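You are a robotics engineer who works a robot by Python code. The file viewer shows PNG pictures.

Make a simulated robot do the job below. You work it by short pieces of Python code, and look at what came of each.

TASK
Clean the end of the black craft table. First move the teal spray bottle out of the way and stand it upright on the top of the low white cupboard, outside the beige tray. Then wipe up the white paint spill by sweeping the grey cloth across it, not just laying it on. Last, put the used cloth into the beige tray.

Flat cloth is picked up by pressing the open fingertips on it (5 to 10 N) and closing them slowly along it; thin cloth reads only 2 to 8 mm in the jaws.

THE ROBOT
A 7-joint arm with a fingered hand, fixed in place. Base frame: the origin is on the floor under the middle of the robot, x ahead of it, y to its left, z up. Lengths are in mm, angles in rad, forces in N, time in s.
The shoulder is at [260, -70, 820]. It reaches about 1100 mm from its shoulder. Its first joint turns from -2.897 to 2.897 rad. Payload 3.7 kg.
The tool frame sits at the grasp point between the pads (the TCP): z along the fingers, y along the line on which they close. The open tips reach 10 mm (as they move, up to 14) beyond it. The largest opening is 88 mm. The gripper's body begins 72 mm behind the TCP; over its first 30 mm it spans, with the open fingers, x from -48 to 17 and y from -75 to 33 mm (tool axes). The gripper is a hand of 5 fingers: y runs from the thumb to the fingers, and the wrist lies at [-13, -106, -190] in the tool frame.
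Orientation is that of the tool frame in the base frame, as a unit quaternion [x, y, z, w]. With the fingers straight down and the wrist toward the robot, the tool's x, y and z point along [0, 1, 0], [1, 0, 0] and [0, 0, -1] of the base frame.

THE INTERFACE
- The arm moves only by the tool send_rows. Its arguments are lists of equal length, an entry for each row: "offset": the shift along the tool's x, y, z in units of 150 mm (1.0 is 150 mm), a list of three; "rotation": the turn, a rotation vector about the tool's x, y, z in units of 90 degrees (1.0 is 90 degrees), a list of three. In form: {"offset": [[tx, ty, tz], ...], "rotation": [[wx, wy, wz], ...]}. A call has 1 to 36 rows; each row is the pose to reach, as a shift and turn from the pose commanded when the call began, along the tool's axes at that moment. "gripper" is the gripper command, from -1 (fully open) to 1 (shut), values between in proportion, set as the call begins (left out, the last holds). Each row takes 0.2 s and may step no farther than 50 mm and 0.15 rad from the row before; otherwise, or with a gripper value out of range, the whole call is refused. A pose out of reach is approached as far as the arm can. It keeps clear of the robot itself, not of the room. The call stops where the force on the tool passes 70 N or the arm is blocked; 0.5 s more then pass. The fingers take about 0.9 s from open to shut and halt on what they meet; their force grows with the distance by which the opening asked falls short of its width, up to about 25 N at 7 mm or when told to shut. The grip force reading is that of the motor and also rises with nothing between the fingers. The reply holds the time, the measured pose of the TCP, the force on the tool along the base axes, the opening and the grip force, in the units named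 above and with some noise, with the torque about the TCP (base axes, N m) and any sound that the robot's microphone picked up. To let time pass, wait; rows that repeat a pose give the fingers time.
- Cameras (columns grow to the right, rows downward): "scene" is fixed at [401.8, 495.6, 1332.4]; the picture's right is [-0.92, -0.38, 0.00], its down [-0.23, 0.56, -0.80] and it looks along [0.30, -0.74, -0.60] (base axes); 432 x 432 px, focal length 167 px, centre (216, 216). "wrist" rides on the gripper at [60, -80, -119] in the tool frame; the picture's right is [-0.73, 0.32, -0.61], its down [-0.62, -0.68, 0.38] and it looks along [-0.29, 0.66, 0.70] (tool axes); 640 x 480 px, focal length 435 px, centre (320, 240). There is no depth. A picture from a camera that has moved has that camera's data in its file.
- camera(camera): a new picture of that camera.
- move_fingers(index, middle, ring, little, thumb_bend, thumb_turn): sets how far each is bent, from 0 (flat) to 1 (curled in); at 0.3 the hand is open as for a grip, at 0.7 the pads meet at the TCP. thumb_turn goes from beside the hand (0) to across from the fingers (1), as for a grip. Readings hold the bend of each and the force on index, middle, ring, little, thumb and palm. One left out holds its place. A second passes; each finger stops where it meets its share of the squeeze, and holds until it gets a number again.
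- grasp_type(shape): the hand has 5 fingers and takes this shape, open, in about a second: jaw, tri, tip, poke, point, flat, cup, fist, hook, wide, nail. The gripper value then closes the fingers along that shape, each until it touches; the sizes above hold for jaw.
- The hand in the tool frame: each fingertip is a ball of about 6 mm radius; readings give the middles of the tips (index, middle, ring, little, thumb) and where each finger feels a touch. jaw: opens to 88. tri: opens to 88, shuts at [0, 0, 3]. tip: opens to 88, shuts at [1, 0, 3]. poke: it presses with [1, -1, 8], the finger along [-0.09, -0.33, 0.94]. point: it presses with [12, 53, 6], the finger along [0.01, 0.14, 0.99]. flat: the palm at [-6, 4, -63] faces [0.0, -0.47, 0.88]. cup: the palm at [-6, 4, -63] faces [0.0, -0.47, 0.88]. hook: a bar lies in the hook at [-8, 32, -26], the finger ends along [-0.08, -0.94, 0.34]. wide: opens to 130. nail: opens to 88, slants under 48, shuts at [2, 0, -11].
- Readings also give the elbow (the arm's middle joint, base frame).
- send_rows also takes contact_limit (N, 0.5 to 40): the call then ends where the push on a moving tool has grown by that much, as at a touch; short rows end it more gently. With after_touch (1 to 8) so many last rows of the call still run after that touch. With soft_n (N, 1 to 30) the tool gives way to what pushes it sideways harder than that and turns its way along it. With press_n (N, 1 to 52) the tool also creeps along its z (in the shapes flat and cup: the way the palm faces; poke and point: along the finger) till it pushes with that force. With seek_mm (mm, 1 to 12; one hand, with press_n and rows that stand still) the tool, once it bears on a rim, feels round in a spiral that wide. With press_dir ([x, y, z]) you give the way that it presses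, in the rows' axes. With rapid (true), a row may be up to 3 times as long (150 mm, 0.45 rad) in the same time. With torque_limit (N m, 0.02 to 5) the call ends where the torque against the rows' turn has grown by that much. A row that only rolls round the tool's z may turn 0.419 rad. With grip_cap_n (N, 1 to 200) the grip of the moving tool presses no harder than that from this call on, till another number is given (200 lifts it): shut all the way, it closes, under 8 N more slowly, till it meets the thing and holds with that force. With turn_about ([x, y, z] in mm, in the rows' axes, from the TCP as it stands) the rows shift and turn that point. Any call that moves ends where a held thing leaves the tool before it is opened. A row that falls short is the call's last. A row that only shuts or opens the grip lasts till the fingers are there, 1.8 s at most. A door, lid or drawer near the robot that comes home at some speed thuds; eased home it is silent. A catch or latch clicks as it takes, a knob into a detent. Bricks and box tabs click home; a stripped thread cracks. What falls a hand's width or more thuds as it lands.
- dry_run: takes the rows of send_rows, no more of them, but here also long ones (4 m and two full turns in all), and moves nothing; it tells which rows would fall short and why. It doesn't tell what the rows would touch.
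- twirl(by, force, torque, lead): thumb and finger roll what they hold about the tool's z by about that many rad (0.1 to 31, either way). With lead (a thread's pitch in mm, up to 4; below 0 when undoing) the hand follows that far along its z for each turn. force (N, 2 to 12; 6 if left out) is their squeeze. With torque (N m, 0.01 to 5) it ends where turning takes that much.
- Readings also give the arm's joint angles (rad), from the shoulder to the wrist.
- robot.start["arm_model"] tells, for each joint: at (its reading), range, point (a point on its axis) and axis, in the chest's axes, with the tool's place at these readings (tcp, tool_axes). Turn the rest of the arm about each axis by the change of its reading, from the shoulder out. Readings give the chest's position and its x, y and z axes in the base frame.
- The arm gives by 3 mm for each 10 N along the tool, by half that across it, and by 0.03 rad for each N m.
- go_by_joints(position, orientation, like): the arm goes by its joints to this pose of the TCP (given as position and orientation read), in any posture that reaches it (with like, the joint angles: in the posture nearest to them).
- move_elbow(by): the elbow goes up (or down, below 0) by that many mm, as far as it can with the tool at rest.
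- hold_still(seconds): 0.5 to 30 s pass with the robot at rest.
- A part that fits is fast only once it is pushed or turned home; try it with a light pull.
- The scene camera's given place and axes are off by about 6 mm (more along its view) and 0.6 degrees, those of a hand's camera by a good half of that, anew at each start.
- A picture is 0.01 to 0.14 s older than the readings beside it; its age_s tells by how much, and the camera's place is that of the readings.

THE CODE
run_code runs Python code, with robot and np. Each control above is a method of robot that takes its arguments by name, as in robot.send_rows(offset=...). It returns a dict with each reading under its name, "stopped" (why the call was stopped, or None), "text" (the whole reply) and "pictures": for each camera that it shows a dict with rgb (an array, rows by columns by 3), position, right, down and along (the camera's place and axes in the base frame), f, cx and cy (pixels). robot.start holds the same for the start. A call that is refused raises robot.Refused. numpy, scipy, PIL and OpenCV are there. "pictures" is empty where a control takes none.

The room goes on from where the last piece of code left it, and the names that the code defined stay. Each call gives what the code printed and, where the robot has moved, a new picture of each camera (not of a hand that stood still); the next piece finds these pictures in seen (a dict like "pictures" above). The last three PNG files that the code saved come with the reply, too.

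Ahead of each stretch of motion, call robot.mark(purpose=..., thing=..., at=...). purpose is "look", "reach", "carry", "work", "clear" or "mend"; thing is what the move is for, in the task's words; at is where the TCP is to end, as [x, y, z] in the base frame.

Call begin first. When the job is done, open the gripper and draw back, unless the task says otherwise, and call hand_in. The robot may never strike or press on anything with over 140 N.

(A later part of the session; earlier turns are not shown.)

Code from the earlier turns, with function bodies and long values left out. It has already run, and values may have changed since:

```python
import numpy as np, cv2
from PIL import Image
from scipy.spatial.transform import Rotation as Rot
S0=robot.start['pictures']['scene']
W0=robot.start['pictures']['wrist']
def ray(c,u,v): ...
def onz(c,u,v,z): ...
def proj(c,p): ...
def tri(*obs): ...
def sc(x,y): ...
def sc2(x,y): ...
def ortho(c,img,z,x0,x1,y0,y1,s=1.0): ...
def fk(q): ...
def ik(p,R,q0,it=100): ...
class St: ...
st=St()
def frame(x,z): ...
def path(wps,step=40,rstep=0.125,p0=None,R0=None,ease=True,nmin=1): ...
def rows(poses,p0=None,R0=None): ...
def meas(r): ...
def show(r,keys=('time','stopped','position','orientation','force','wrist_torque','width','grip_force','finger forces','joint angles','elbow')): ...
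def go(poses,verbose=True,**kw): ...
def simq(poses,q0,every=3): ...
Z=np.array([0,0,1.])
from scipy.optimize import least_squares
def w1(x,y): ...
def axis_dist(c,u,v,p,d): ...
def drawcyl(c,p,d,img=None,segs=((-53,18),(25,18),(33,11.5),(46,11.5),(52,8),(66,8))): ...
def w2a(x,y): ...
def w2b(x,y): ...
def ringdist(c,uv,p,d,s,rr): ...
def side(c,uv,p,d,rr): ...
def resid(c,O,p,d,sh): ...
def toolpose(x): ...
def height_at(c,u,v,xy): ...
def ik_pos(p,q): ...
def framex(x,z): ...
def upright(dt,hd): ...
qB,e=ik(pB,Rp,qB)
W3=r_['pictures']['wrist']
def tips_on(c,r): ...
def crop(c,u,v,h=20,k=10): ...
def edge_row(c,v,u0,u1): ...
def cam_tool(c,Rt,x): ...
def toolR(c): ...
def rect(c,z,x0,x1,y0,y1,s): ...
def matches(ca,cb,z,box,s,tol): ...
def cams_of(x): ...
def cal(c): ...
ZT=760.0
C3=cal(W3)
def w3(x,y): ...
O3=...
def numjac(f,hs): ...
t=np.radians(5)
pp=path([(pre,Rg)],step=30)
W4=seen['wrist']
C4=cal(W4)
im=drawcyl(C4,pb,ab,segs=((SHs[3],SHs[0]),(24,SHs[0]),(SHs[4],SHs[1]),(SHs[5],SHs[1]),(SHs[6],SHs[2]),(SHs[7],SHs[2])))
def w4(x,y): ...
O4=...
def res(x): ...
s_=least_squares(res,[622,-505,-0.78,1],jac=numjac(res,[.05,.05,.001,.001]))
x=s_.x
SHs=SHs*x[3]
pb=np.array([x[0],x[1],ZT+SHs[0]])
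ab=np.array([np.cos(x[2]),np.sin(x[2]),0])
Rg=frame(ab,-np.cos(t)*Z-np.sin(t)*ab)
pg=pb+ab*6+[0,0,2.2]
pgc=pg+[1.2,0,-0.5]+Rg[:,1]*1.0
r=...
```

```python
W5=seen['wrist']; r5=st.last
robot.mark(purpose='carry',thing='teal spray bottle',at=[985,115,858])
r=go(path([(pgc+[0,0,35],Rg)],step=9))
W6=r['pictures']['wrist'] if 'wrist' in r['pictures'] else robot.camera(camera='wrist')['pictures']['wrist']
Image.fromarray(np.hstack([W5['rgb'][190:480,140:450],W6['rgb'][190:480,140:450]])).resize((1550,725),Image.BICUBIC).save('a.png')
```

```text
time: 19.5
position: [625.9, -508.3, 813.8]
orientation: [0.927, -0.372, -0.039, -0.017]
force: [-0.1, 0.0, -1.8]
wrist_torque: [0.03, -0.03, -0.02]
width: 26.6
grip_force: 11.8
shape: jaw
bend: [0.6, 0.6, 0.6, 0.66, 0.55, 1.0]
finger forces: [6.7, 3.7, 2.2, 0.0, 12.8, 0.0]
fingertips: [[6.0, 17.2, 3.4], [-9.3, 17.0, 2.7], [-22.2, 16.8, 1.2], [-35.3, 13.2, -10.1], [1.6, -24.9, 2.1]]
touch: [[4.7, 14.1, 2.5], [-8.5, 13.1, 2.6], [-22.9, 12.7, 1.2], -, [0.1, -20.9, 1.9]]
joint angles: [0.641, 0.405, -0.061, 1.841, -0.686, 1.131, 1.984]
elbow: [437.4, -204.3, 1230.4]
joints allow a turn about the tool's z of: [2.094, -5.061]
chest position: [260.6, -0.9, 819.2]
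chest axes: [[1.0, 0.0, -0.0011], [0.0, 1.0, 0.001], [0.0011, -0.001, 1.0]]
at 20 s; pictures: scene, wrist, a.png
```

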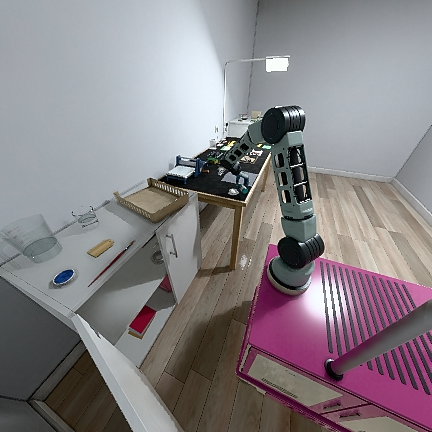

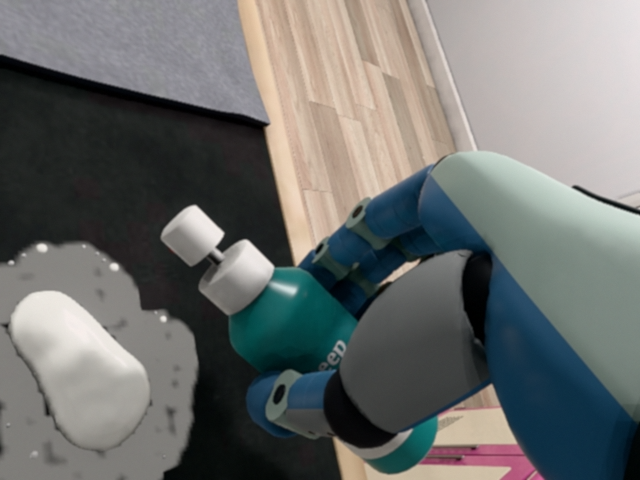

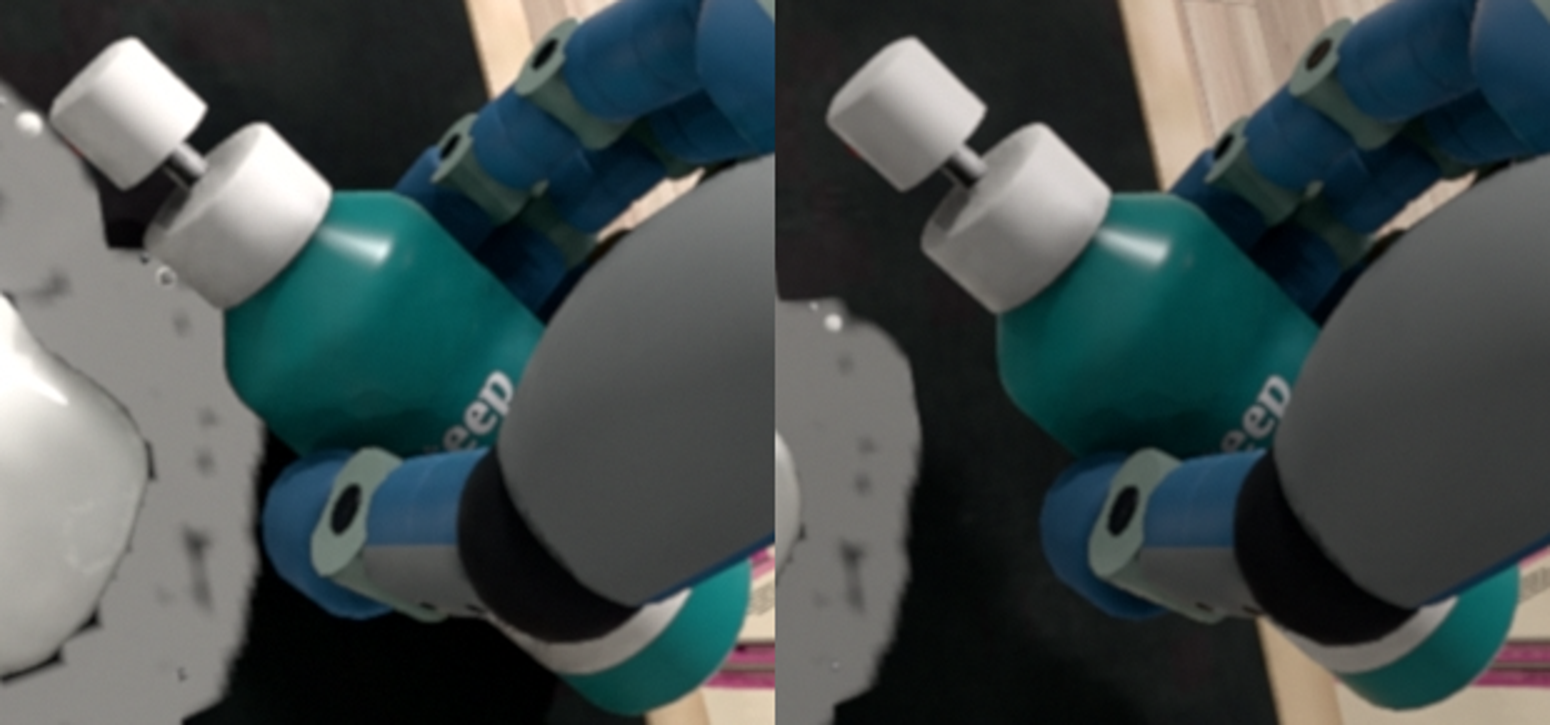

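```python
Image.fromarray(W6['rgb'][190:400,150:370]).resize((1100,1050),Image.BICUBIC).save('a.png')
Image.fromarray(W6['rgb'][400:480,330:450]).resize((960,640),Image.BICUBIC).save('b.png')
```

```text
at 20 s; pictures: a.png, b.png
```

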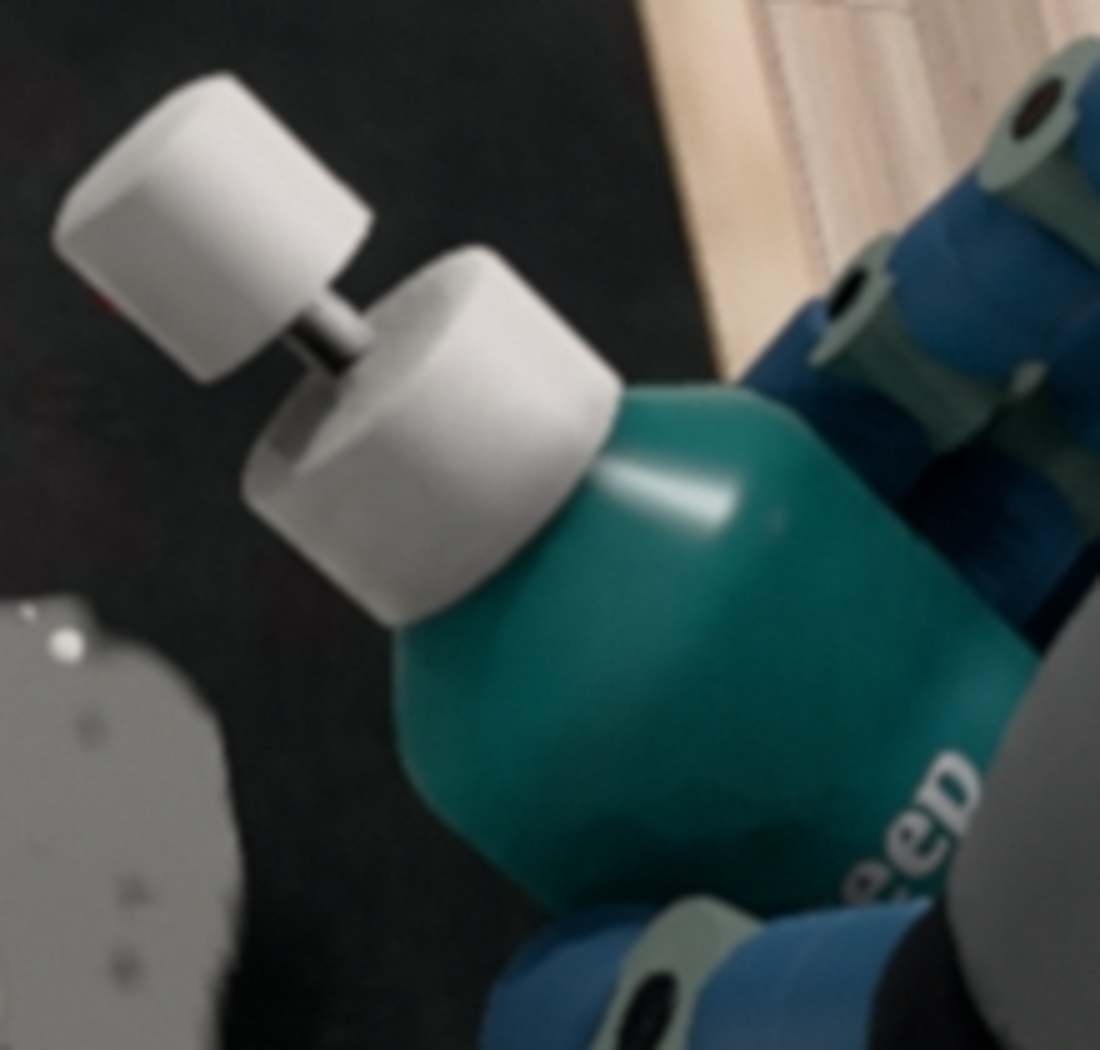

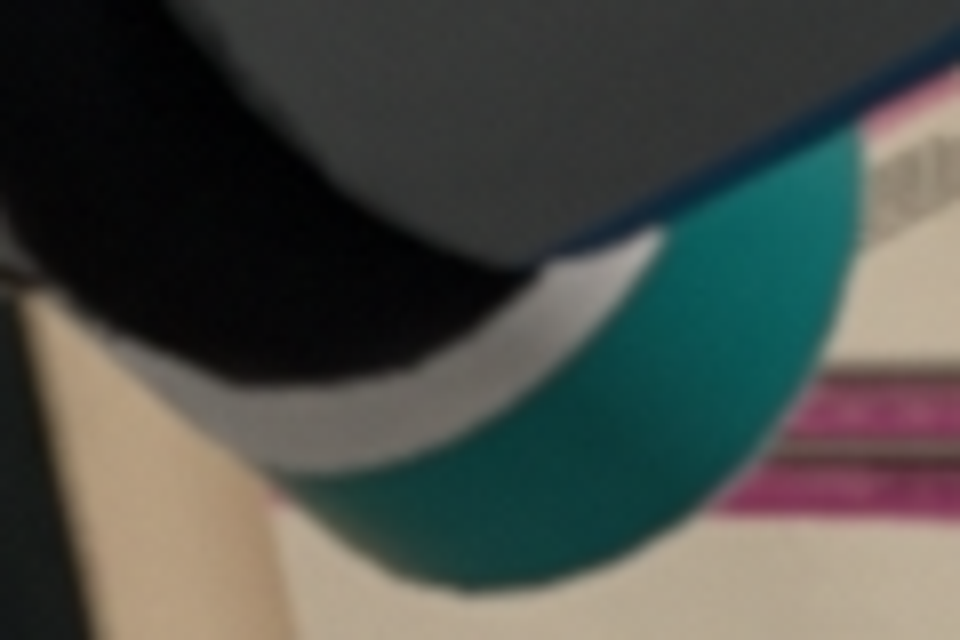

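```python
def w6a(x,y): return (150+x/5,190+y/5)
def w6b(x,y): return (330+x/8,400+y/8)
C6=cal(W6); P6,R6=meas(st.last)
O6=dict(body=[w6a(*q) for q in [(820,440),(920,540),(1030,645),(450,830),(540,905)]]+[w6b(130,370),w6b(240,462)],head=[w6a(*q) for q in [(270,110),(350,188),(80,272),(170,357)]],collar=[w6a(*q) for q in [(520,280),(600,360),(275,527),(360,602)]],
 htop=[w6a(*q) for q in [(200,77),(130,130),(75,190),(110,208),(175,148)]],hbot=[w6a(*q) for q in [(358,243),(300,312),(240,366)]],
 ctop=[w6a(*q) for q in [(450,250),(390,290),(262,440),(320,458),(400,395),(460,315)]],cbot=[w6a(*q) for q in [(605,440),(550,517),(470,590),(425,618)]],base=[w6b(*q) for q in [(860,170),(832,325),(765,450),(670,535),(560,585),(470,593)]])
def res(x):
    sh=x[:8]; p4=np.array([x[8],-503.19,ZT+sh[0]]); d4=np.array([np.cos(x[9]),np.sin(x[9]),0]); pt,dt=toolpose(x[10:])
    return resid(C4,O4,p4,d4,sh)+resid(C6,O6,P6+R6@pt,R6@dt,sh)+[(x[3]+52)*0.3]
s_=least_squares(res,list(SHs)+[621.6,-0.756,-6,-3,2,0,-0.09],jac=numjac(res,[.05]*9+[.001,.05,.05,.05,.001,.001])); x=s_.x
print(x.round(3),np.std(s_.fun)); SH2=x[:8]; pt,dt=toolpose(x[10:]); print(pt,dt,R6@dt)
for f_ in st.last['fingertips']:
    v=np.array(f_)-pt; v=v-dt*(v@dt); print(v.round(1),np.linalg.norm(v).round(1))
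pbase=pt+dt*SH2[3]; print('base in tool',pbase)
Rp=upright(dt,np.radians(22)); pB=np.array([985,115,900.])
qg=np.array(st.last['joint angles'])
qB,e=ik(pB,Rp,qB); print(qB.round(2),e,fk(qB)[2][5:].round(), 'base offset',Rp@pbase)
print('lowest hand points',[(Rp@np.array(v)).round() for v in [(-48,60,-20),(-48,33,-72),(-48,-57,-109),(-53,-64,-134),(-55,-106,-190)]])
```

```text
[ 1.76980e+01  1.06500e+01  7.39300e+00 -5.29530e+01  3.38360e+01
  4.60720e+01  5.27380e+01  6.50700e+01  6.21618e+02 -7.56000e-01
 -6.95100e+00 -3.32200e+00  4.78000e+00  2.70000e-02 -1.36000e-01] 0.5903728521541893
[-6.95079536 -3.32167754  4.77989688] [ 0.99050427  0.02629458 -0.13494404] [ 0.70309474 -0.70932189  0.05020203]
[-0.5 20.2  0.4] 20.2
[-0.9 20.4 -2.3] 20.5
[-1.3 20.5 -5.5] 21.3
[ -3.   17.2 -18.3] 25.3
[  0.4 -21.8  -1.6] 21.9
base in tool [-59.40101383  -4.71405571  11.92559491]
[-0.2   0.52  0.25  1.97  0.81 -1.05  0.9 ] 6.70708511114225e-05 [[769. 142. 910.]
 [836. 123. 904.]] base offset [  2.33612843   4.32619851 -60.57019969]
lowest hand points [array([ -1., -67., -43.]), array([-59., -61., -37.]), array([-127.,    9.,  -34.]), array([-153.,    6.,  -36.]), array([-221.,   23.,  -32.])]
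at 20 s; pictures: none, as the robot has not moved
```

```python
def jpath(pos,q0,q1,Rend,shape=lambda s:s):
    n=len(pos); out=[]; q=q0.copy()
    w=np.ones(n); w[0]=w[-1]=0.5; ss=np.cumsum(w)/w.sum()
    for p_,s in zip(pos,ss):
        for j in (2,4,5,6): q[j]=q0[j]+(q1[j]-q0[j])*shape(s)
        q=ik_pos(p_,q); out.append((p_,fk(q)[1]))
    if Rend is not None: out[-1]=(pos[-1],Rend)
    return out,q
def maxsteps(pp):
    a_=[(st.p,st.R)]+pp
    return max(np.linalg.norm(a_[i+1][0]-a_[i][0]) for i in range(len(pp))),max(Rot.from_matrix(a_[i+1][1]@a_[i][1].T).magnitude() for i in range(len(pp)))
q0_,_=ik(st.p,st.R,qg)
pM=np.array([765,-455,900.])
pos=[p for p,_ in path([(np.array([665,-495,862.]),Rg),(pM,Rg)],step=13)]
pp,qM=jpath(pos,q0_,q0_+(qB-q0_)*0.62,None)
print(len(pp),maxsteps(pp),qM.round(2),pp[-1][1]@dt,fk(qM)[2][5].round())
d_=robot.dry_run(**rows(pp))['text']; print(d_)
if d_.startswith('every row') and maxsteps(pp)[1]<0.148:
    r=go(pp)
    W7=r['pictures']['wrist']
    Image.fromarray(np.hstack([W6['rgb'][190:480,140:450],W7['rgb'][190:480,140:450]])).resize((1550,725),Image.BICUBIC).save('a.png')
```

```text
15 (np.float64(12.76940006848568), 0.12560072285038676) [ 0.81  0.18  0.13  2.18  0.24 -0.22  1.31] [ 0.29600067 -0.36103764  0.88432865] [ 605. -353. 1007.]
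every row is in reach
fingertips at the last pose, as now bent (base frame): [[767.0, -474.0, 898.0], [761.0, -469.0, 886.0], [754.0, -464.0, 876.0], [739.0, -456.0, 871.0], [771.0, -433.0, 908.0]]
time: 23.0
position: [765.6, -457.9, 900.6]
orientation: [0.837, -0.148, 0.518, -0.095]
force: [0.6, -0.9, -0.3]
wrist_torque: [0.0, -0.04, 0.01]
width: 26.1
grip_force: 12.0
shape: jaw
bend: [0.6, 0.6, 0.61, 0.66, 0.55, 1.0]
finger forces: [6.9, 3.5, 1.8, 0.0, 12.1, 0.1]
fingertips: [[6.0, 17.2, 3.4], [-9.3, 17.0, 2.7], [-22.5, 16.8, -0.1], [-35.3, 13.2, -10.1], [0.1, -25.6, 3.3]]
touch: [[5.3, 12.8, 3.2], [-9.0, 13.2, 2.8], [-22.1, 12.7, 1.0], -, [-0.1, -21.2, 2.9]]
joint angles: [0.553, 0.18, -0.15, 2.176, 0.045, -0.211, 1.545]
elbow: [362.7, -141.5, 1270.7]
joints allow a turn about the tool's z of: [3.142, -5.934]
chest position: [260.5, -0.8, 819.2]
chest axes: [[1.0, -0.0001, -0.001], [0.0001, 1.0, 0.0008], [0.001, -0.0008, 1.0]]
Traceback (most recent call last):
  File "code29", line 21, in <module>
    W7=r['pictures']['wrist']
       ~~~~~~~~~~~~~^^^^^^^^^
KeyError: 'wrist'
at 23 s; pictures: scene, wrist
```

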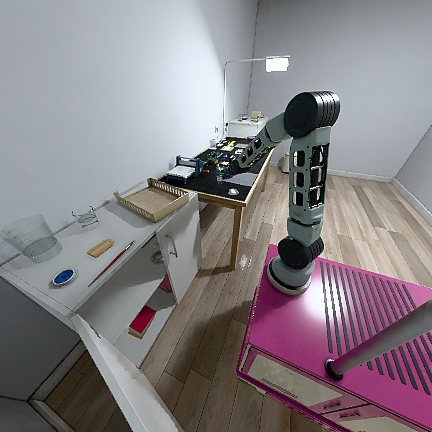

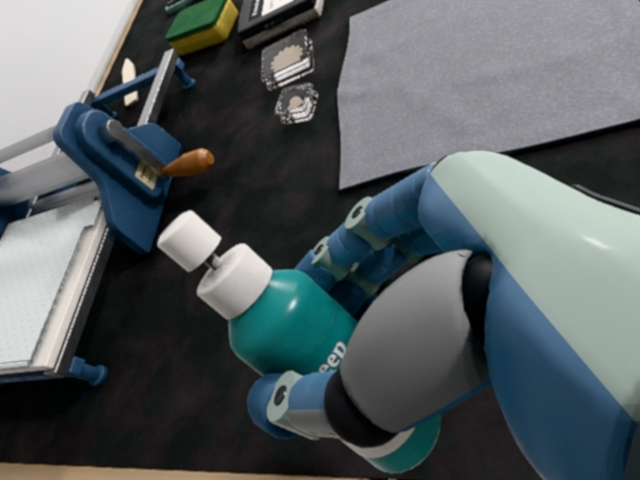

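```python
W7=seen['wrist']
pos=[p for p,_ in path([(np.array([800,-330,950.]),Rg),(np.array([865,-120,972.]),Rg),(np.array([950,72,960.]),Rg),(pB,Rg)],step=32)]
qn=np.array(st.last['joint angles']); qn,_=ik(st.p,st.R,qn)
qB2,e=ik(pB,Rp,[-0.2,0.5,0.0,1.97,0.8,-1.05,0.9])
pp,qM=jpath(pos,qn,qB2,Rp,shape=lambda s:1-(1-s)**1.2)
print(len(pp),maxsteps(pp),qB2.round(2)); print([round(float((R_@dt)[2]),2) for _,R_ in pp])
d_=robot.dry_run(**rows(pp))['text']; print(d_)
if d_.startswith('every row') and maxsteps(pp)[1]<0.148:
    robot.mark(purpose='carry',thing='teal spray bottle',at=[985,115,860])
    r=go(pp)
```

```text
28 (np.float64(30.920952435619974), 0.043235237992083966) [-0.3   0.51  0.11  1.97  0.82 -1.01  0.95]
[0.89, 0.9, 0.92, 0.93, 0.94, 0.94, 0.95, 0.96, 0.97, 0.97, 0.98, 0.98, 0.99, 0.99, 0.99, 0.99, 1.0, 1.0, 1.0, 1.0, 1.0, 1.0, 1.0, 1.0, 1.0, 1.0, 1.0, 1.0]
every row is in reach
fingertips at the last pose, as now bent (base frame): [[997.0, 99.0, 908.0], [995.0, 98.0, 894.0], [991.0, 96.0, 881.0], [979.0, 95.0, 869.0], [981.0, 137.0, 902.0]]
time: 29.6
position: [986.5, 113.2, 905.3]
orientation: [0.737, 0.152, 0.648, -0.119]
force: [-1.5, 0.0, -0.8]
wrist_torque: [-0.02, -0.02, 0.0]
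width: 26.1
grip_force: 11.6
shape: jaw
bend: [0.6, 0.6, 0.61, 0.66, 0.55, 1.0]
finger forces: [6.6, 4.3, 1.7, 0.0, 12.7, 0.1]
fingertips: [[3.9, 17.5, 3.5], [-9.3, 17.0, 2.7], [-22.5, 15.4, -0.2], [-35.3, 13.2, -10.1], [0.6, -25.1, 2.4]]
touch: [[4.7, 13.7, 3.3], [-8.0, 13.3, 2.9], [-21.8, 12.4, 0.8], -, [0.0, -21.3, 2.4]]
joint angles: [-0.222, 0.501, 0.208, 1.967, 0.815, -1.03, 0.916]
elbow: [514.1, -7.4, 1208.6]
joints allow a turn about the tool's z of: [6.283, -6.283]
chest position: [260.8, 0.5, 820.7]
chest axes: [[1.0, 0.0001, -0.0012], [-0.0001, 1.0, 0.0], [0.0012, 0.0, 1.0]]
at 30 s; pictures: scene, wrist
```

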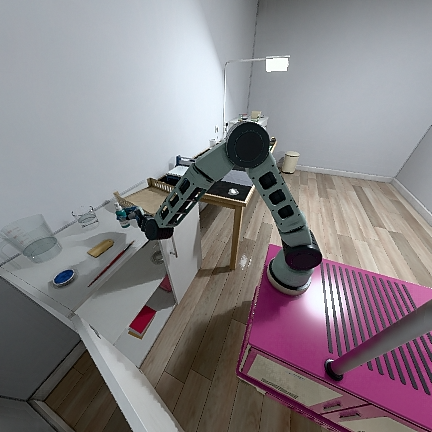

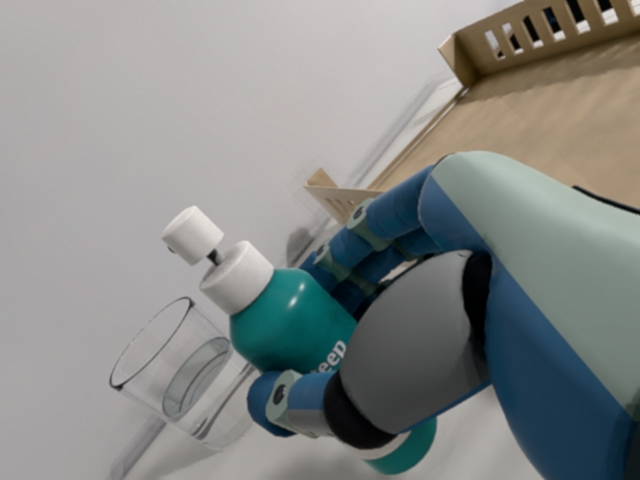

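```python
W8=seen['wrist']; C8=cal(W8); S8=seen['scene']; P8,R8=meas(st.last)
print('axis',R8@dt,'base',P8+R8@pbase, Rot.from_matrix(R8@Rp.T).as_rotvec())
print('tray inner back right',tri((C8,467,88),(S0,*sc2(903,98))))
print('tray back right top',tri((C8,438,49),(S0,*sc2(882,55))))
print('tray back left top',tri((C8,305,186),(S0,*sc2(680,140))))
Image.fromarray(drawcyl(C8,P8+R8@pt,R8@dt,segs=((SH2[3],SH2[0]),(24,SH2[0]),(SH2[4],SH2[1]),(SH2[5],SH2[1]),(SH2[6],SH2[2]),(SH2[7],SH2[2])))).save('a.png')
Image.fromarray(S8['rgb'][170:270,80:200]).resize((1200,1000),Image.BICUBIC).save('b.png')
```

```text
axis [-8.27122165e-04 -5.43381751e-03  9.99984895e-01] base [988.88449157 117.856188   844.75615892] [ 0.00543368 -0.00082821  0.00039876]
tray inner back right (array([1215. , -294.8,  798.4]), [0.5, 0.5])
tray back right top (array([1199.5, -267.9,  865.2]), [1.8, 1.8])
tray back left top (array([1272.1,  -65.6,  854.1]), [3.4, 3.4])
at 30 s; pictures: a.png, b.png
```

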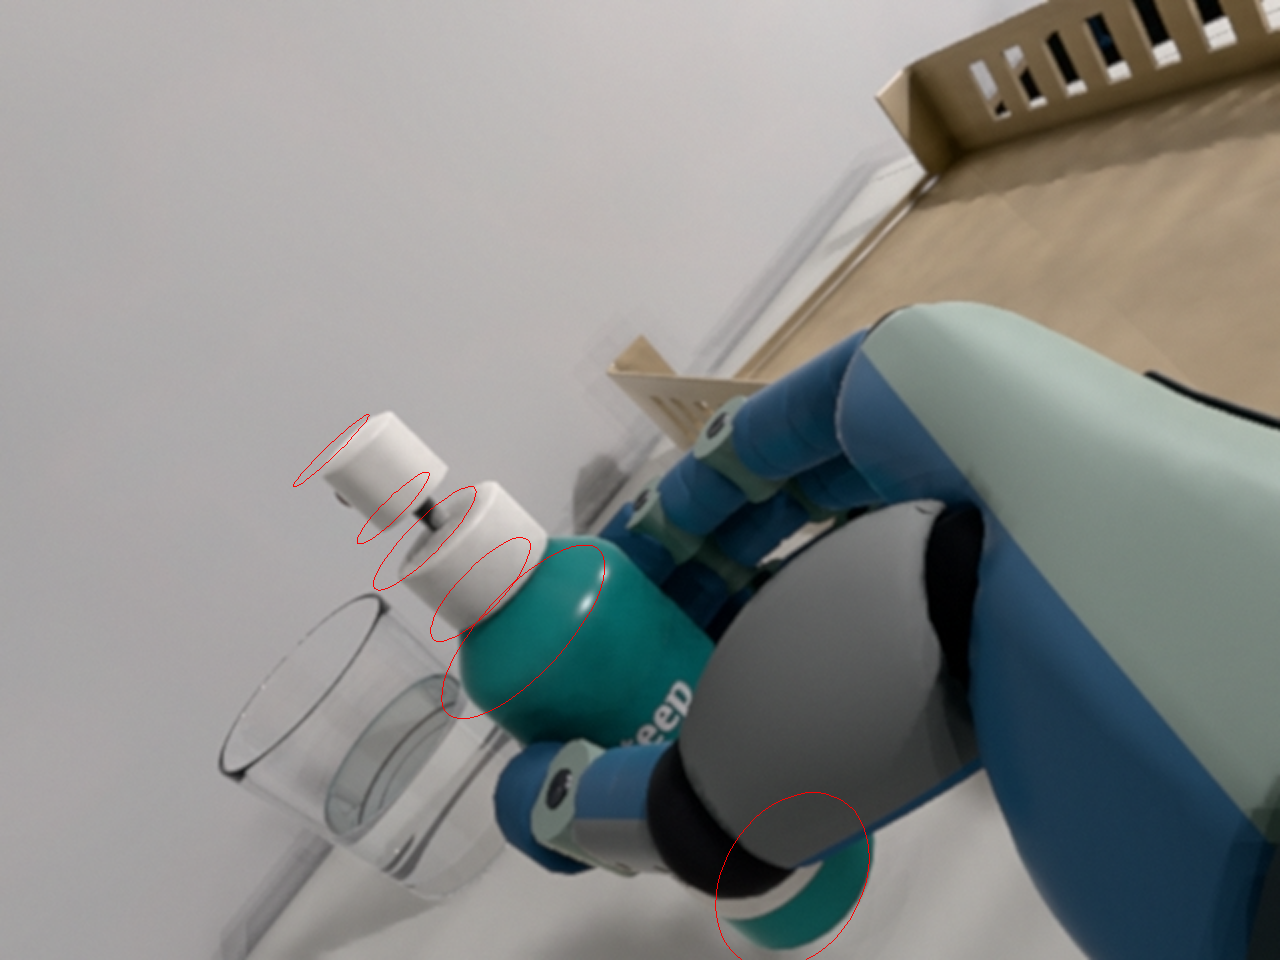

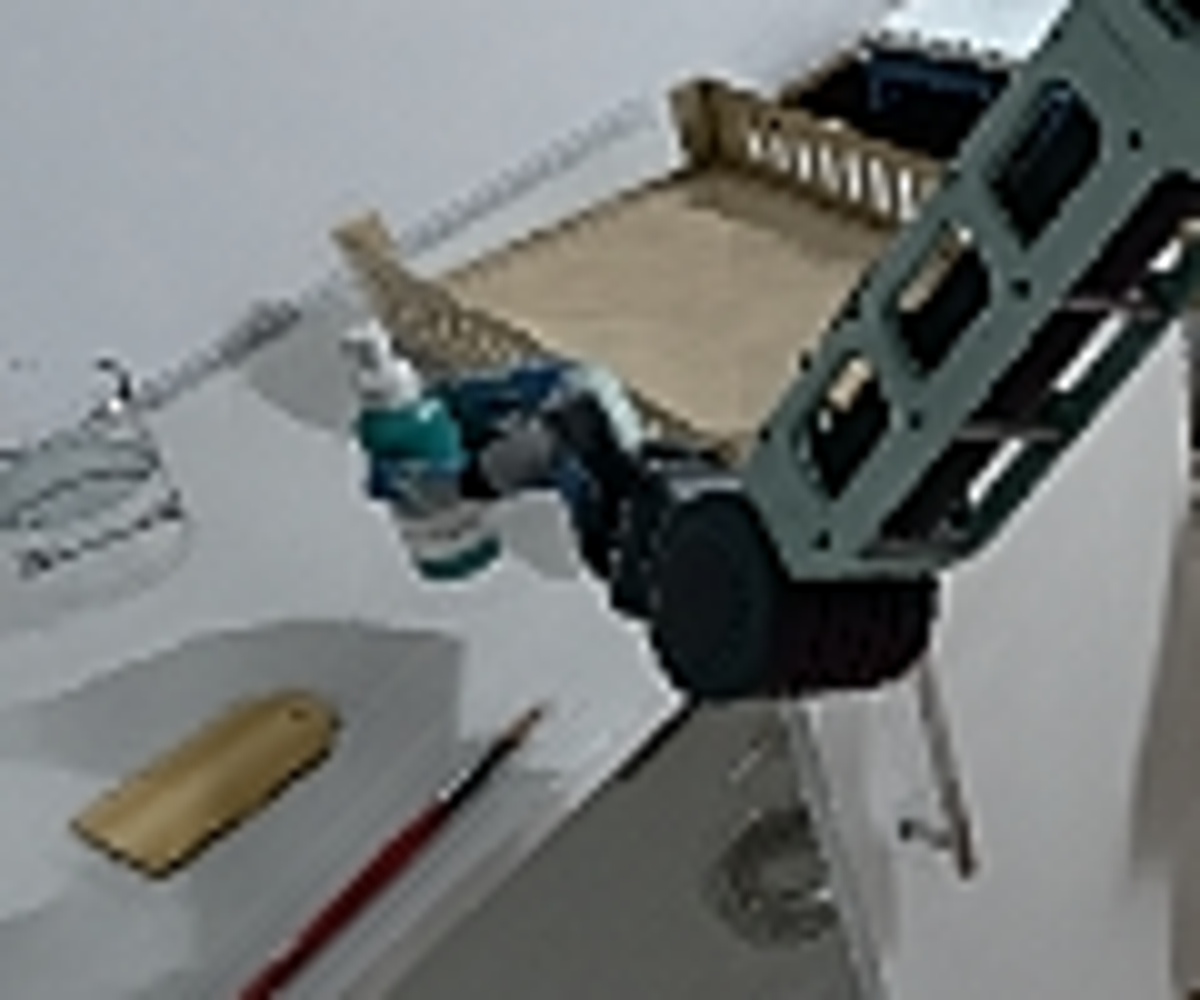

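```python
pp=[(pB-[0,0,d],Rp) for d in list(np.arange(5,31,5))+list(np.arange(33,58,3))]
r=go(pp,contact_limit=2.5)
```

```text
time: 32.5
position: [987.3, 111.4, 861.0]
orientation: [0.737, 0.152, 0.648, -0.119]
force: [-0.2, 0.2, -0.2]
wrist_torque: [-0.02, 0.01, 0.02]
width: 24.3
grip_force: 11.9
shape: jaw
bend: [0.59, 0.6, 0.6, 0.66, 0.55, 1.0]
finger forces: [6.6, 4.5, 0.8, 0.0, 11.7, 0.0]
fingertips: [[4.9, 17.7, 4.6], [-8.2, 17.1, 2.9], [-22.9, 17.0, 0.0], [-35.3, 13.2, -10.1], [1.4, -24.6, 3.4]]
touch: [[5.4, 14.0, 4.5], [-7.7, 12.8, 3.3], [-21.6, 13.2, 2.5], -, [0.9, -20.4, 3.1]]
joint angles: [-0.227, 0.572, 0.204, 1.981, 0.771, -1.093, 0.983]
elbow: [537.2, 3.6, 1191.8]
joints allow a turn about the tool's z of: [6.283, -6.283]
chest position: [260.8, 0.5, 820.7]
chest axes: [[1.0, 0.0, -0.0013], [0.0, 1.0, 0.0], [0.0013, 0.0, 1.0]]
stopped in row 12: the force on the tool changed by as much as was asked; the commanded pose now lies on the row's line, as far along as the tool got
at 33 s; pictures: scene, wrist
```

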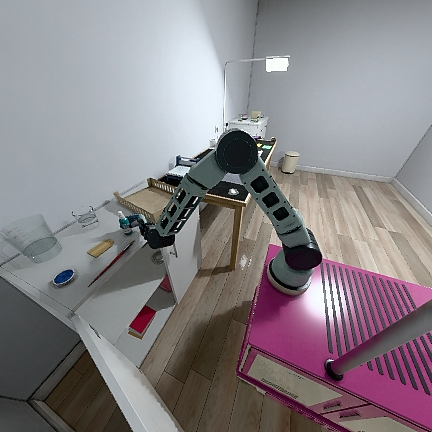

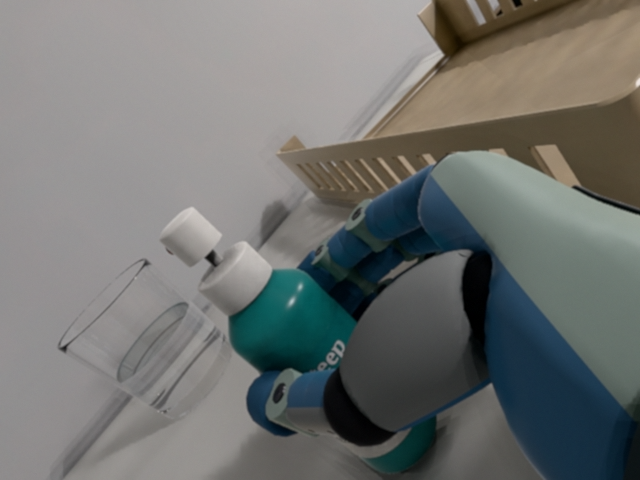

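```python
robot.mark(purpose='clear',thing='teal spray bottle',at=[915,85,895])
p0=st.p.copy(); R0=st.R.copy(); h=np.array([np.cos(np.radians(22)),np.sin(np.radians(22)),0])
r=go([(p0,R0)],gripper=-0.55)
r=go(path([(p0-h*35+[0,0,8],R0),(p0-h*75+[0,0,35],R0)],step=22))
```

```text
time: 33.9
position: [987.3, 111.5, 861.3]
orientation: [0.737, 0.152, 0.648, -0.119]
force: [-0.3, -0.5, -0.4]
mean force: [-0.15, -0.16, -0.19]
wrist_torque: [-0.02, 0.03, -0.01]
width: 66.0
grip_force: 0.1
shape: jaw
bend: [0.39, 0.39, 0.39, 0.42, 0.41, 0.99]
finger forces: [0.1, 0.0, 0.0, 0.0, 0.1, 0.1]
fingertips: [[4.8, 40.2, 3.7], [-9.4, 40.2, 3.6], [-22.8, 40.1, 0.4], [-35.3, 38.1, -11.5], [0.2, -41.6, 1.8]]
joint angles: [-0.227, 0.572, 0.204, 1.981, 0.771, -1.093, 0.983]
elbow: [537.2, 3.6, 1191.8]
joints allow a turn about the tool's z of: [6.283, -6.283]
chest position: [260.8, 0.5, 820.7]
chest axes: [[1.0, 0.0, -0.0012], [0.0, 1.0, 0.0], [0.0012, 0.0, 1.0]]
time: 35.3
position: [917.6, 84.5, 896.3]
orientation: [0.737, 0.152, 0.648, -0.119]
force: [0.1, 0.3, 0.3]
wrist_torque: [0.0, -0.01, 0.0]
width: 65.9
grip_force: 0.1
shape: jaw
bend: [0.39, 0.39, 0.39, 0.42, 0.41, 0.99]
finger forces: [0.1, 0.0, 0.0, 0.1, 0.0, 0.0]
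fingertips: [[4.8, 40.2, 3.7], [-9.4, 40.2, 3.6], [-22.8, 40.1, 0.4], [-35.3, 38.1, -11.5], [0.2, -41.6, 1.8]]
joint angles: [-0.209, 0.405, 0.211, 2.178, 0.771, -1.1, 1.023]
elbow: [474.1, -15.6, 1232.0]
joints allow a turn about the tool's z of: [6.283, -6.283]
chest position: [260.8, 0.5, 820.8]
chest axes: [[1.0, 0.0001, -0.0011], [-0.0001, 1.0, 0.0], [0.0011, 0.0, 1.0]]
at 35 s; pictures: scene, wrist
```

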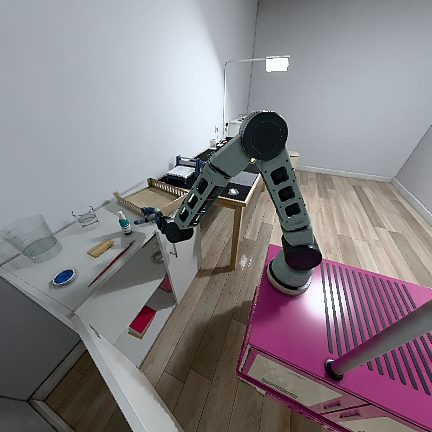

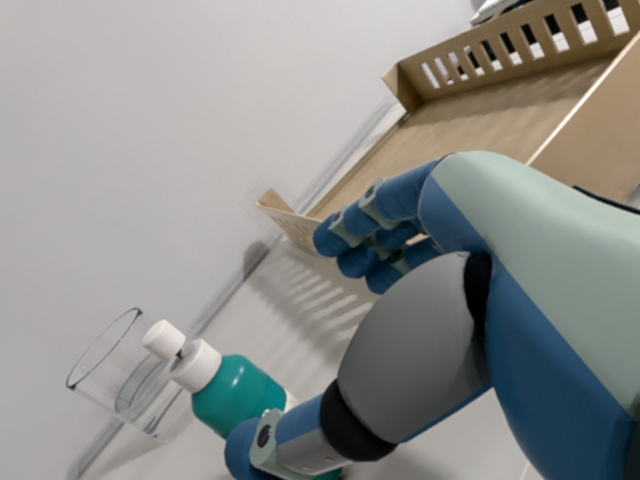

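```python
W9=seen['wrist']
print([onz(C3,u/2,v/2,764.5).round() for u,v in [(519,134),(335,491),(934,261)]], onz(C4,220,162,764.5).round())
Rc=frame([1,0,0],[0,0,-1]); pc=np.array([702,-752,790.])
qn,_=ik(st.p,st.R,np.array(st.last['joint angles']))
qC,e=ik(pc,Rc,[0.9,0.7,-0.05,1.4,-0.4,1.0,1.0]); print(qC.round(2),e)
pos=[p for p,_ in path([(np.array([865,20,955.]),Rc),(np.array([780,-300,975.]),Rc),(np.array([712,-670,890.]),Rc),(pc,Rc)],step=40)]
n=len(pos)
pp,qM=jpath(pos[:-2],qn,ik(pos[-3],Rc,qC)[0],Rc); pp+=[(p,Rc) for p in pos[-2:]]
print(len(pp),maxsteps(pp))
hp=np.array([(-48,62,-20),(-48,33,-72),(-48,-57,-109),(20,62,9),(0,-57,9),(-30,62,9),(-55,-106,-190)])
for p_,R_ in pp[::2]: 
    Q=p_+hp@R_.T; print(p_.round(),R_[:,2].round(2),'min z',Q[:,2].min().round(),'max x',Q[:,0].max().round())
d_=robot.dry_run(**rows(pp))['text']; print(d_)
```

```text
[array([ 815., -875.,  764.]), array([ 820., -633.,  764.]), array([ 572., -867.,  764.])] [ 577. -628.  764.]
[ 0.87  0.72 -0.1   1.37 -0.56  0.6   1.04] 2.0934547697352504e-05
35 (np.float64(39.03433095412034), 0.07926568763924867)
[917.  83. 899.] [ 0.91  0.39 -0.14] min z 856.0 max x 952.0
[913.  80. 911.] [ 0.87  0.46 -0.18] min z 869.0 max x 953.0
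[906.  74. 922.] [ 0.83  0.51 -0.23] min z 882.0 max x 950.0
[897.  64. 932.] [ 0.79  0.55 -0.28] min z 894.0 max x 944.0
[887.  51. 941.] [ 0.75  0.57 -0.34] min z 905.0 max x 937.0
[875.  35. 949.] [ 0.71  0.58 -0.4 ] min z 916.0 max x 927.0
[859.   8. 958.] [ 0.67  0.57 -0.47] min z 927.0 max x 913.0
[836. -66. 965.] [ 0.68  0.5  -0.53] min z 938.0 max x 888.0
[ 817. -141.  970.] [ 0.69  0.41 -0.6 ] min z 944.0 max x 866.0
[ 799. -217.  973.] [ 0.67  0.32 -0.67] min z 948.0 max x 845.0
[ 781. -293.  975.] [ 0.64  0.23 -0.74] min z 951.0 max x 825.0
[ 765. -369.  972.] [ 0.57  0.15 -0.8 ] min z 949.0 max x 805.0
[ 750. -445.  961.] [ 0.49  0.1  -0.87] min z 940.0 max x 786.0
[ 736. -520.  945.] [ 0.38  0.05 -0.92] min z 926.0 max x 768.0
[ 724. -594.  922.] [ 0.26  0.02 -0.97] min z 906.0 max x 752.0
[ 713. -665.  892.] [ 0.13 -0.01 -0.99] min z 880.0 max x 736.0
[ 705. -721.  839.] [ 0.  0. -1.] min z 830.0 max x 725.0
[ 702. -752.  790.] [ 0.  0. -1.] min z 781.0 max x 722.0
every row is in reach
fingertips at the last pose, as now bent (base frame): [[703.0, -789.0, 789.0], [689.0, -789.0, 789.0], [675.0, -789.0, 792.0], [663.0, -787.0, 803.0], [698.0, -708.0, 789.0]]
at 35 s; pictures: scene, wrist
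```

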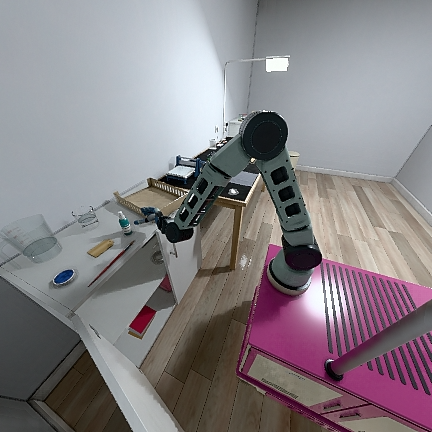

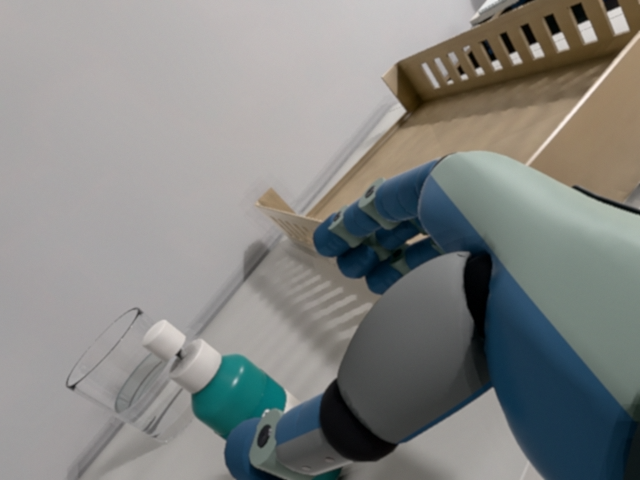

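```python
pc=np.array([700,-750,790.])
pos=[p for p,_ in path([(np.array([878,55,948.]),Rc),(np.array([785,-300,972.]),Rc),(np.array([712,-670,885.]),Rc),(pc,Rc)],step=40,R0=Rc)]
pp,qM=jpath(pos[:-2],qn,ik(pos[-3],Rc,qC)[0],Rc); pp+=[(p,Rc) for p in pos[-2:]]
print(len(pp),maxsteps(pp),[p.round().tolist() for p,_ in pp[:4]])
d_=robot.dry_run(**rows(pp))['text']; print(d_)
if d_.startswith('every row') and maxsteps(pp)[1]<0.148:
    robot.mark(purpose='reach',thing='grey cloth',at=[700,-750,773])
    r=go(pp)
    if not r['stopped']:
        r=go([(pc-[0,0,d],Rc) for d in np.arange(3,25,3)],gripper=-1,contact_limit=3,grip_cap_n=200)
```

```text
25 (np.float64(39.955266938624646), 0.10551301992029315) [[907.0, 78.0, 912.0], [885.0, 63.0, 942.0], [864.0, 32.0, 953.0], [849.0, -5.0, 959.0]]
every row is in reach
fingertips at the last pose, as now bent (base frame): [[701.0, -787.0, 789.0], [687.0, -787.0, 789.0], [673.0, -787.0, 792.0], [661.0, -785.0, 803.0], [696.0, -706.0, 789.0]]
time: 41.7
position: [699.1, -745.9, 791.6]
orientation: [1.0, -0.003, 0.002, 0.002]
force: [-0.1, 0.2, -0.8]
wrist_torque: [0.02, -0.02, -0.03]
width: 65.9
grip_force: 0.1
shape: jaw
bend: [0.39, 0.39, 0.39, 0.42, 0.41, 0.99]
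finger forces: [0.1, 0.0, 0.0, 0.0, 0.0, 0.0]
fingertips: [[4.8, 40.2, 3.7], [-9.4, 40.2, 3.6], [-22.8, 40.1, 0.4], [-35.3, 38.1, -11.5], [0.2, -41.6, 1.8]]
joint angles: [0.756, 0.707, -0.279, 1.4, -0.382, 0.552, 0.932]
elbow: [495.1, -307.4, 1148.9]
joints allow a turn about the tool's z of: [1.571, -2.618]
chest position: [260.7, 0.1, 821.1]
chest axes: [[1.0, -0.0001, -0.0011], [0.0001, 1.0, 0.0013], [0.0011, -0.0013, 1.0]]
time: 44.0
position: [696.4, -747.3, 770.8]
orientation: [1.0, -0.002, 0.001, 0.003]
force: [0.0, 0.4, 2.5]
wrist_torque: [-0.06, 0.01, 0.01]
width: 82.8
grip_force: 0.0
shape: jaw
bend: [0.3, 0.3, 0.3, 0.32, 0.34, 0.97]
finger forces: [0.0, 0.1, 0.1, 0.0, 0.0, 0.0]
fingertips: [[5.7, 49.4, 2.2], [-8.9, 49.9, 2.4], [-22.5, 51.3, 1.1], [-35.9, 48.4, -15.7], [0.3, -51.0, 1.8]]
joint angles: [0.749, 0.73, -0.295, 1.417, -0.384, 0.511, 0.948]
elbow: [499.4, -310.2, 1142.6]
joints allow a turn about the tool's z of: [1.745, -2.618]
chest position: [260.7, 0.1, 821.1]
chest axes: [[1.0, 0.0, -0.0011], [0.0, 1.0, 0.0013], [0.0011, -0.0013, 1.0]]
stopped in row 8: the force on the tool changed by as much as was asked; the commanded pose now lies on the row's line, as far along as the tool got
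at 44 s; pictures: scene, wrist
```

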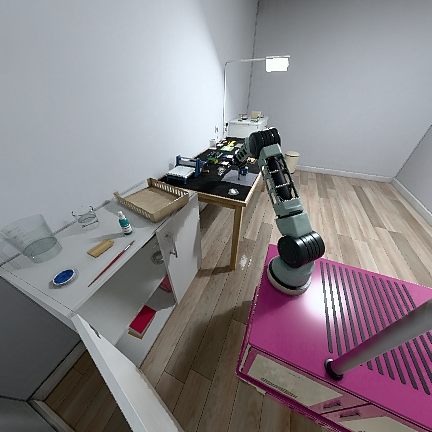

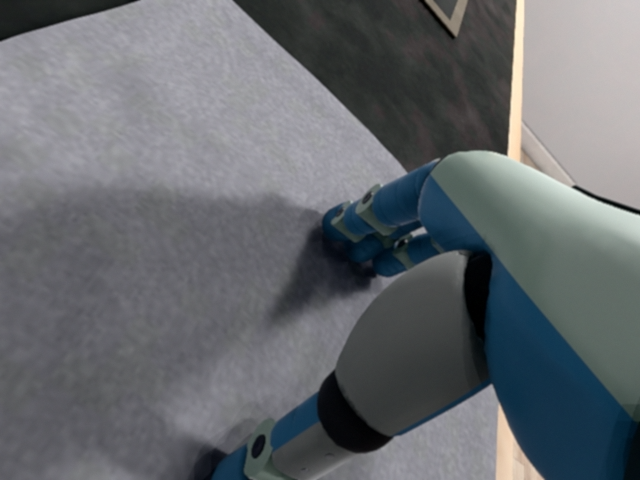

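```python
robot.mark(purpose='reach',thing='grey cloth',at=[696,-747,770])
def still(n=1): return dict(offset=[[0,0,0]]*n,rotation=[[0,0,0]]*n)
for g,n_ in ((-1,3),(-0.6,2),(-0.2,2),(0.2,2),(0.6,2),(1,3)):
    r=robot.send_rows(**still(n_),gripper=g,press_n=7); st.last=r; st.p,st.R=meas(r)
    show(r,('time','stopped','position','force','width','grip_force','finger forces'))
    if r['stopped']: break
print(r['text'])
```

```text
{'time': 45.1, 'stopped': None, 'position': [698.5, -747.4, 770.4], 'force': [0.3, 2.6, 7.8], 'width': 81.9, 'grip_force': 0.1, 'finger forces': [0.0, 0.0, 0.0, 0.0, 0.0, 0.0]}
{'time': 46.1, 'stopped': None, 'position': [698.2, -747.5, 770.4], 'force': [-0.2, 0.6, 7.6], 'width': 73.6, 'grip_force': 16.3, 'finger forces': [0.0, 0.1, 0.0, 0.0, 0.1, 0.0]}
{'time': 47.0, 'stopped': None, 'position': [698.0, -747.6, 770.7], 'force': [-0.1, -2.6, 3.6], 'width': 26.2, 'grip_force': 3.4, 'finger forces': [0.1, 0.0, 0.0, 0.1, 0.1, 0.0]}
{'time': 48.5, 'stopped': None, 'position': [696.8, -747.8, 772.0], 'force': [-0.8, -1.2, 6.8], 'width': 36.5, 'grip_force': 0.1, 'finger forces': [0.0, 0.1, 0.0, 0.0, 0.0, 0.0]}
{'time': 49.4, 'stopped': None, 'position': [696.9, -747.3, 772.4], 'force': [-0.2, 0.4, 9.6], 'width': 20.8, 'grip_force': 16.6, 'finger forces': [0.0, 0.0, 0.1, 0.0, 0.1, 0.0]}
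{'time': 50.5, 'stopped': None, 'position': [698.7, -747.4, 771.9], 'force': [0.7, -0.6, 6.7], 'width': 9.9, 'grip_force': 25.5, 'finger forces': [0.0, 0.0, 0.0, 0.0, 0.0, 0.0]}
time: 50.5
position: [698.7, -747.4, 771.9]
orientation: [1.0, 0.0, 0.002, 0.005]
force: [0.7, -0.6, 6.7]
mean force: [0.73, -1.01, 5.71]
wrist_torque: [-0.07, 0.03, 0.08]
width: 9.9
grip_force: 25.5
shape: jaw
bend: [0.67, 0.66, 0.69, 0.7, 0.65, 1.0]
finger forces: [0.0, 0.0, 0.0, 0.0, 0.0, 0.0]
fingertips: [[1.4, 10.1, 2.6], [-9.3, 11.2, 3.2], [-23.3, 7.6, 0.2], [-35.4, 7.6, -10.0], [-2.1, -6.5, 0.1]]
joint angles: [0.745, 0.73, -0.298, 1.419, -0.384, 0.506, 0.948]
elbow: [501.4, -309.7, 1140.7]
joints allow a turn about the tool's z of: [1.745, -2.618]
chest position: [260.7, 0.2, 821.1]
chest axes: [[1.0, 0.0, -0.001], [0.0, 1.0, 0.0012], [0.001, -0.0012, 1.0]]
at 51 s; pictures: scene, wrist
```

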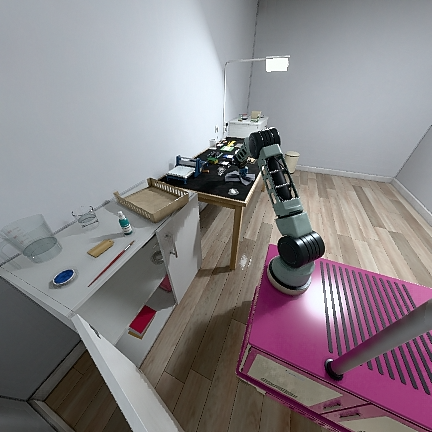

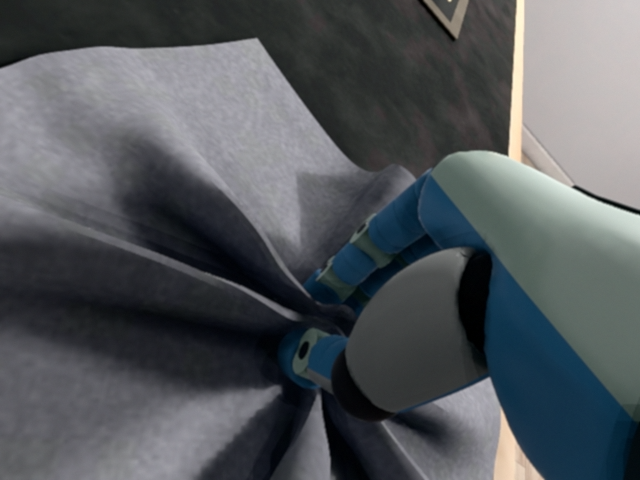

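```python
o=[ortho(cal(c),c['rgb'],760.5,560,800,-620,-380,2.5) for c in (W0,W3,W4,W6)]
Image.fromarray(np.vstack([np.hstack(o[:2]),np.hstack(o[2:])])).save('a.png')
```

```text
at 51 s; pictures: a.png
```

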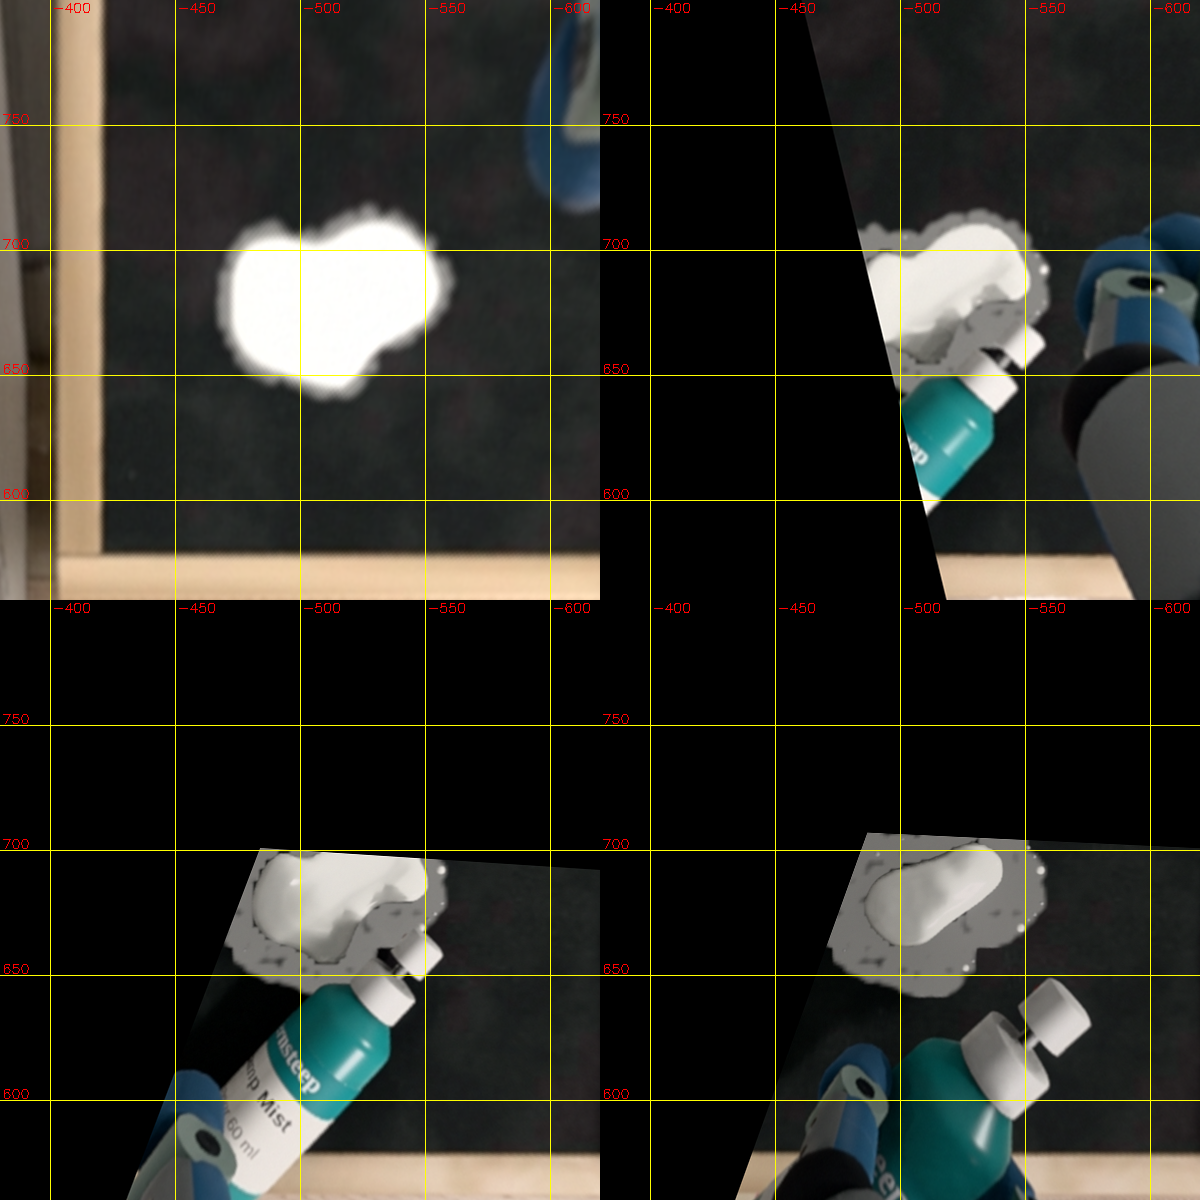

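```python
robot.mark(purpose='carry',thing='grey cloth',at=[686,-455,775])
p0=st.p.copy()
pp=path([(p0+[0,3,60],Rc),(np.array([694,-690,935.]),Rc),(np.array([690,-580,965.]),Rc),(np.array([686,-490,960.]),Rc)],step=26)
print(len(pp),maxsteps(pp)); d_=robot.dry_run(**rows(pp))['text']; print(d_)
if d_.startswith('every row'): r=go(pp)
```

```text
16 (np.float64(25.68386382009253), 0.00455700978509131)
every row is in reach
fingertips at the last pose, as now bent (base frame): [[686.0, -502.0, 954.0], [675.0, -503.0, 954.0], [662.0, -498.0, 957.0], [649.0, -498.0, 967.0], [683.0, -485.0, 957.0]]
time: 54.4
position: [686.8, -491.8, 957.2]
orientation: [1.0, 0.0, -0.003, -0.003]
force: [-0.2, 0.0, -0.7]
wrist_torque: [0.02, 0.01, -0.02]
width: 4.8
grip_force: 24.7
shape: jaw
bend: [0.66, 0.66, 0.71, 0.71, 0.66, 1.0]
finger forces: [0.1, 0.0, 0.0, 0.1, 0.0, 0.0]
fingertips: [[5.5, 10.5, 4.2], [-8.2, 10.2, 3.7], [-23.0, 4.7, 0.7], [-36.1, 3.7, -9.8], [2.4, -8.3, 0.4]]
joint angles: [0.394, 0.185, -0.295, 1.791, -0.6, 0.845, 1.227]
elbow: [372.3, -130.2, 1271.5]
joints allow a turn about the tool's z of: [2.094, -3.665]
chest position: [260.6, 0.5, 821.1]
chest axes: [[1.0, 0.0, -0.001], [0.0, 1.0, 0.0008], [0.001, -0.0008, 1.0]]
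at 54 s; pictures: scene, wrist
```

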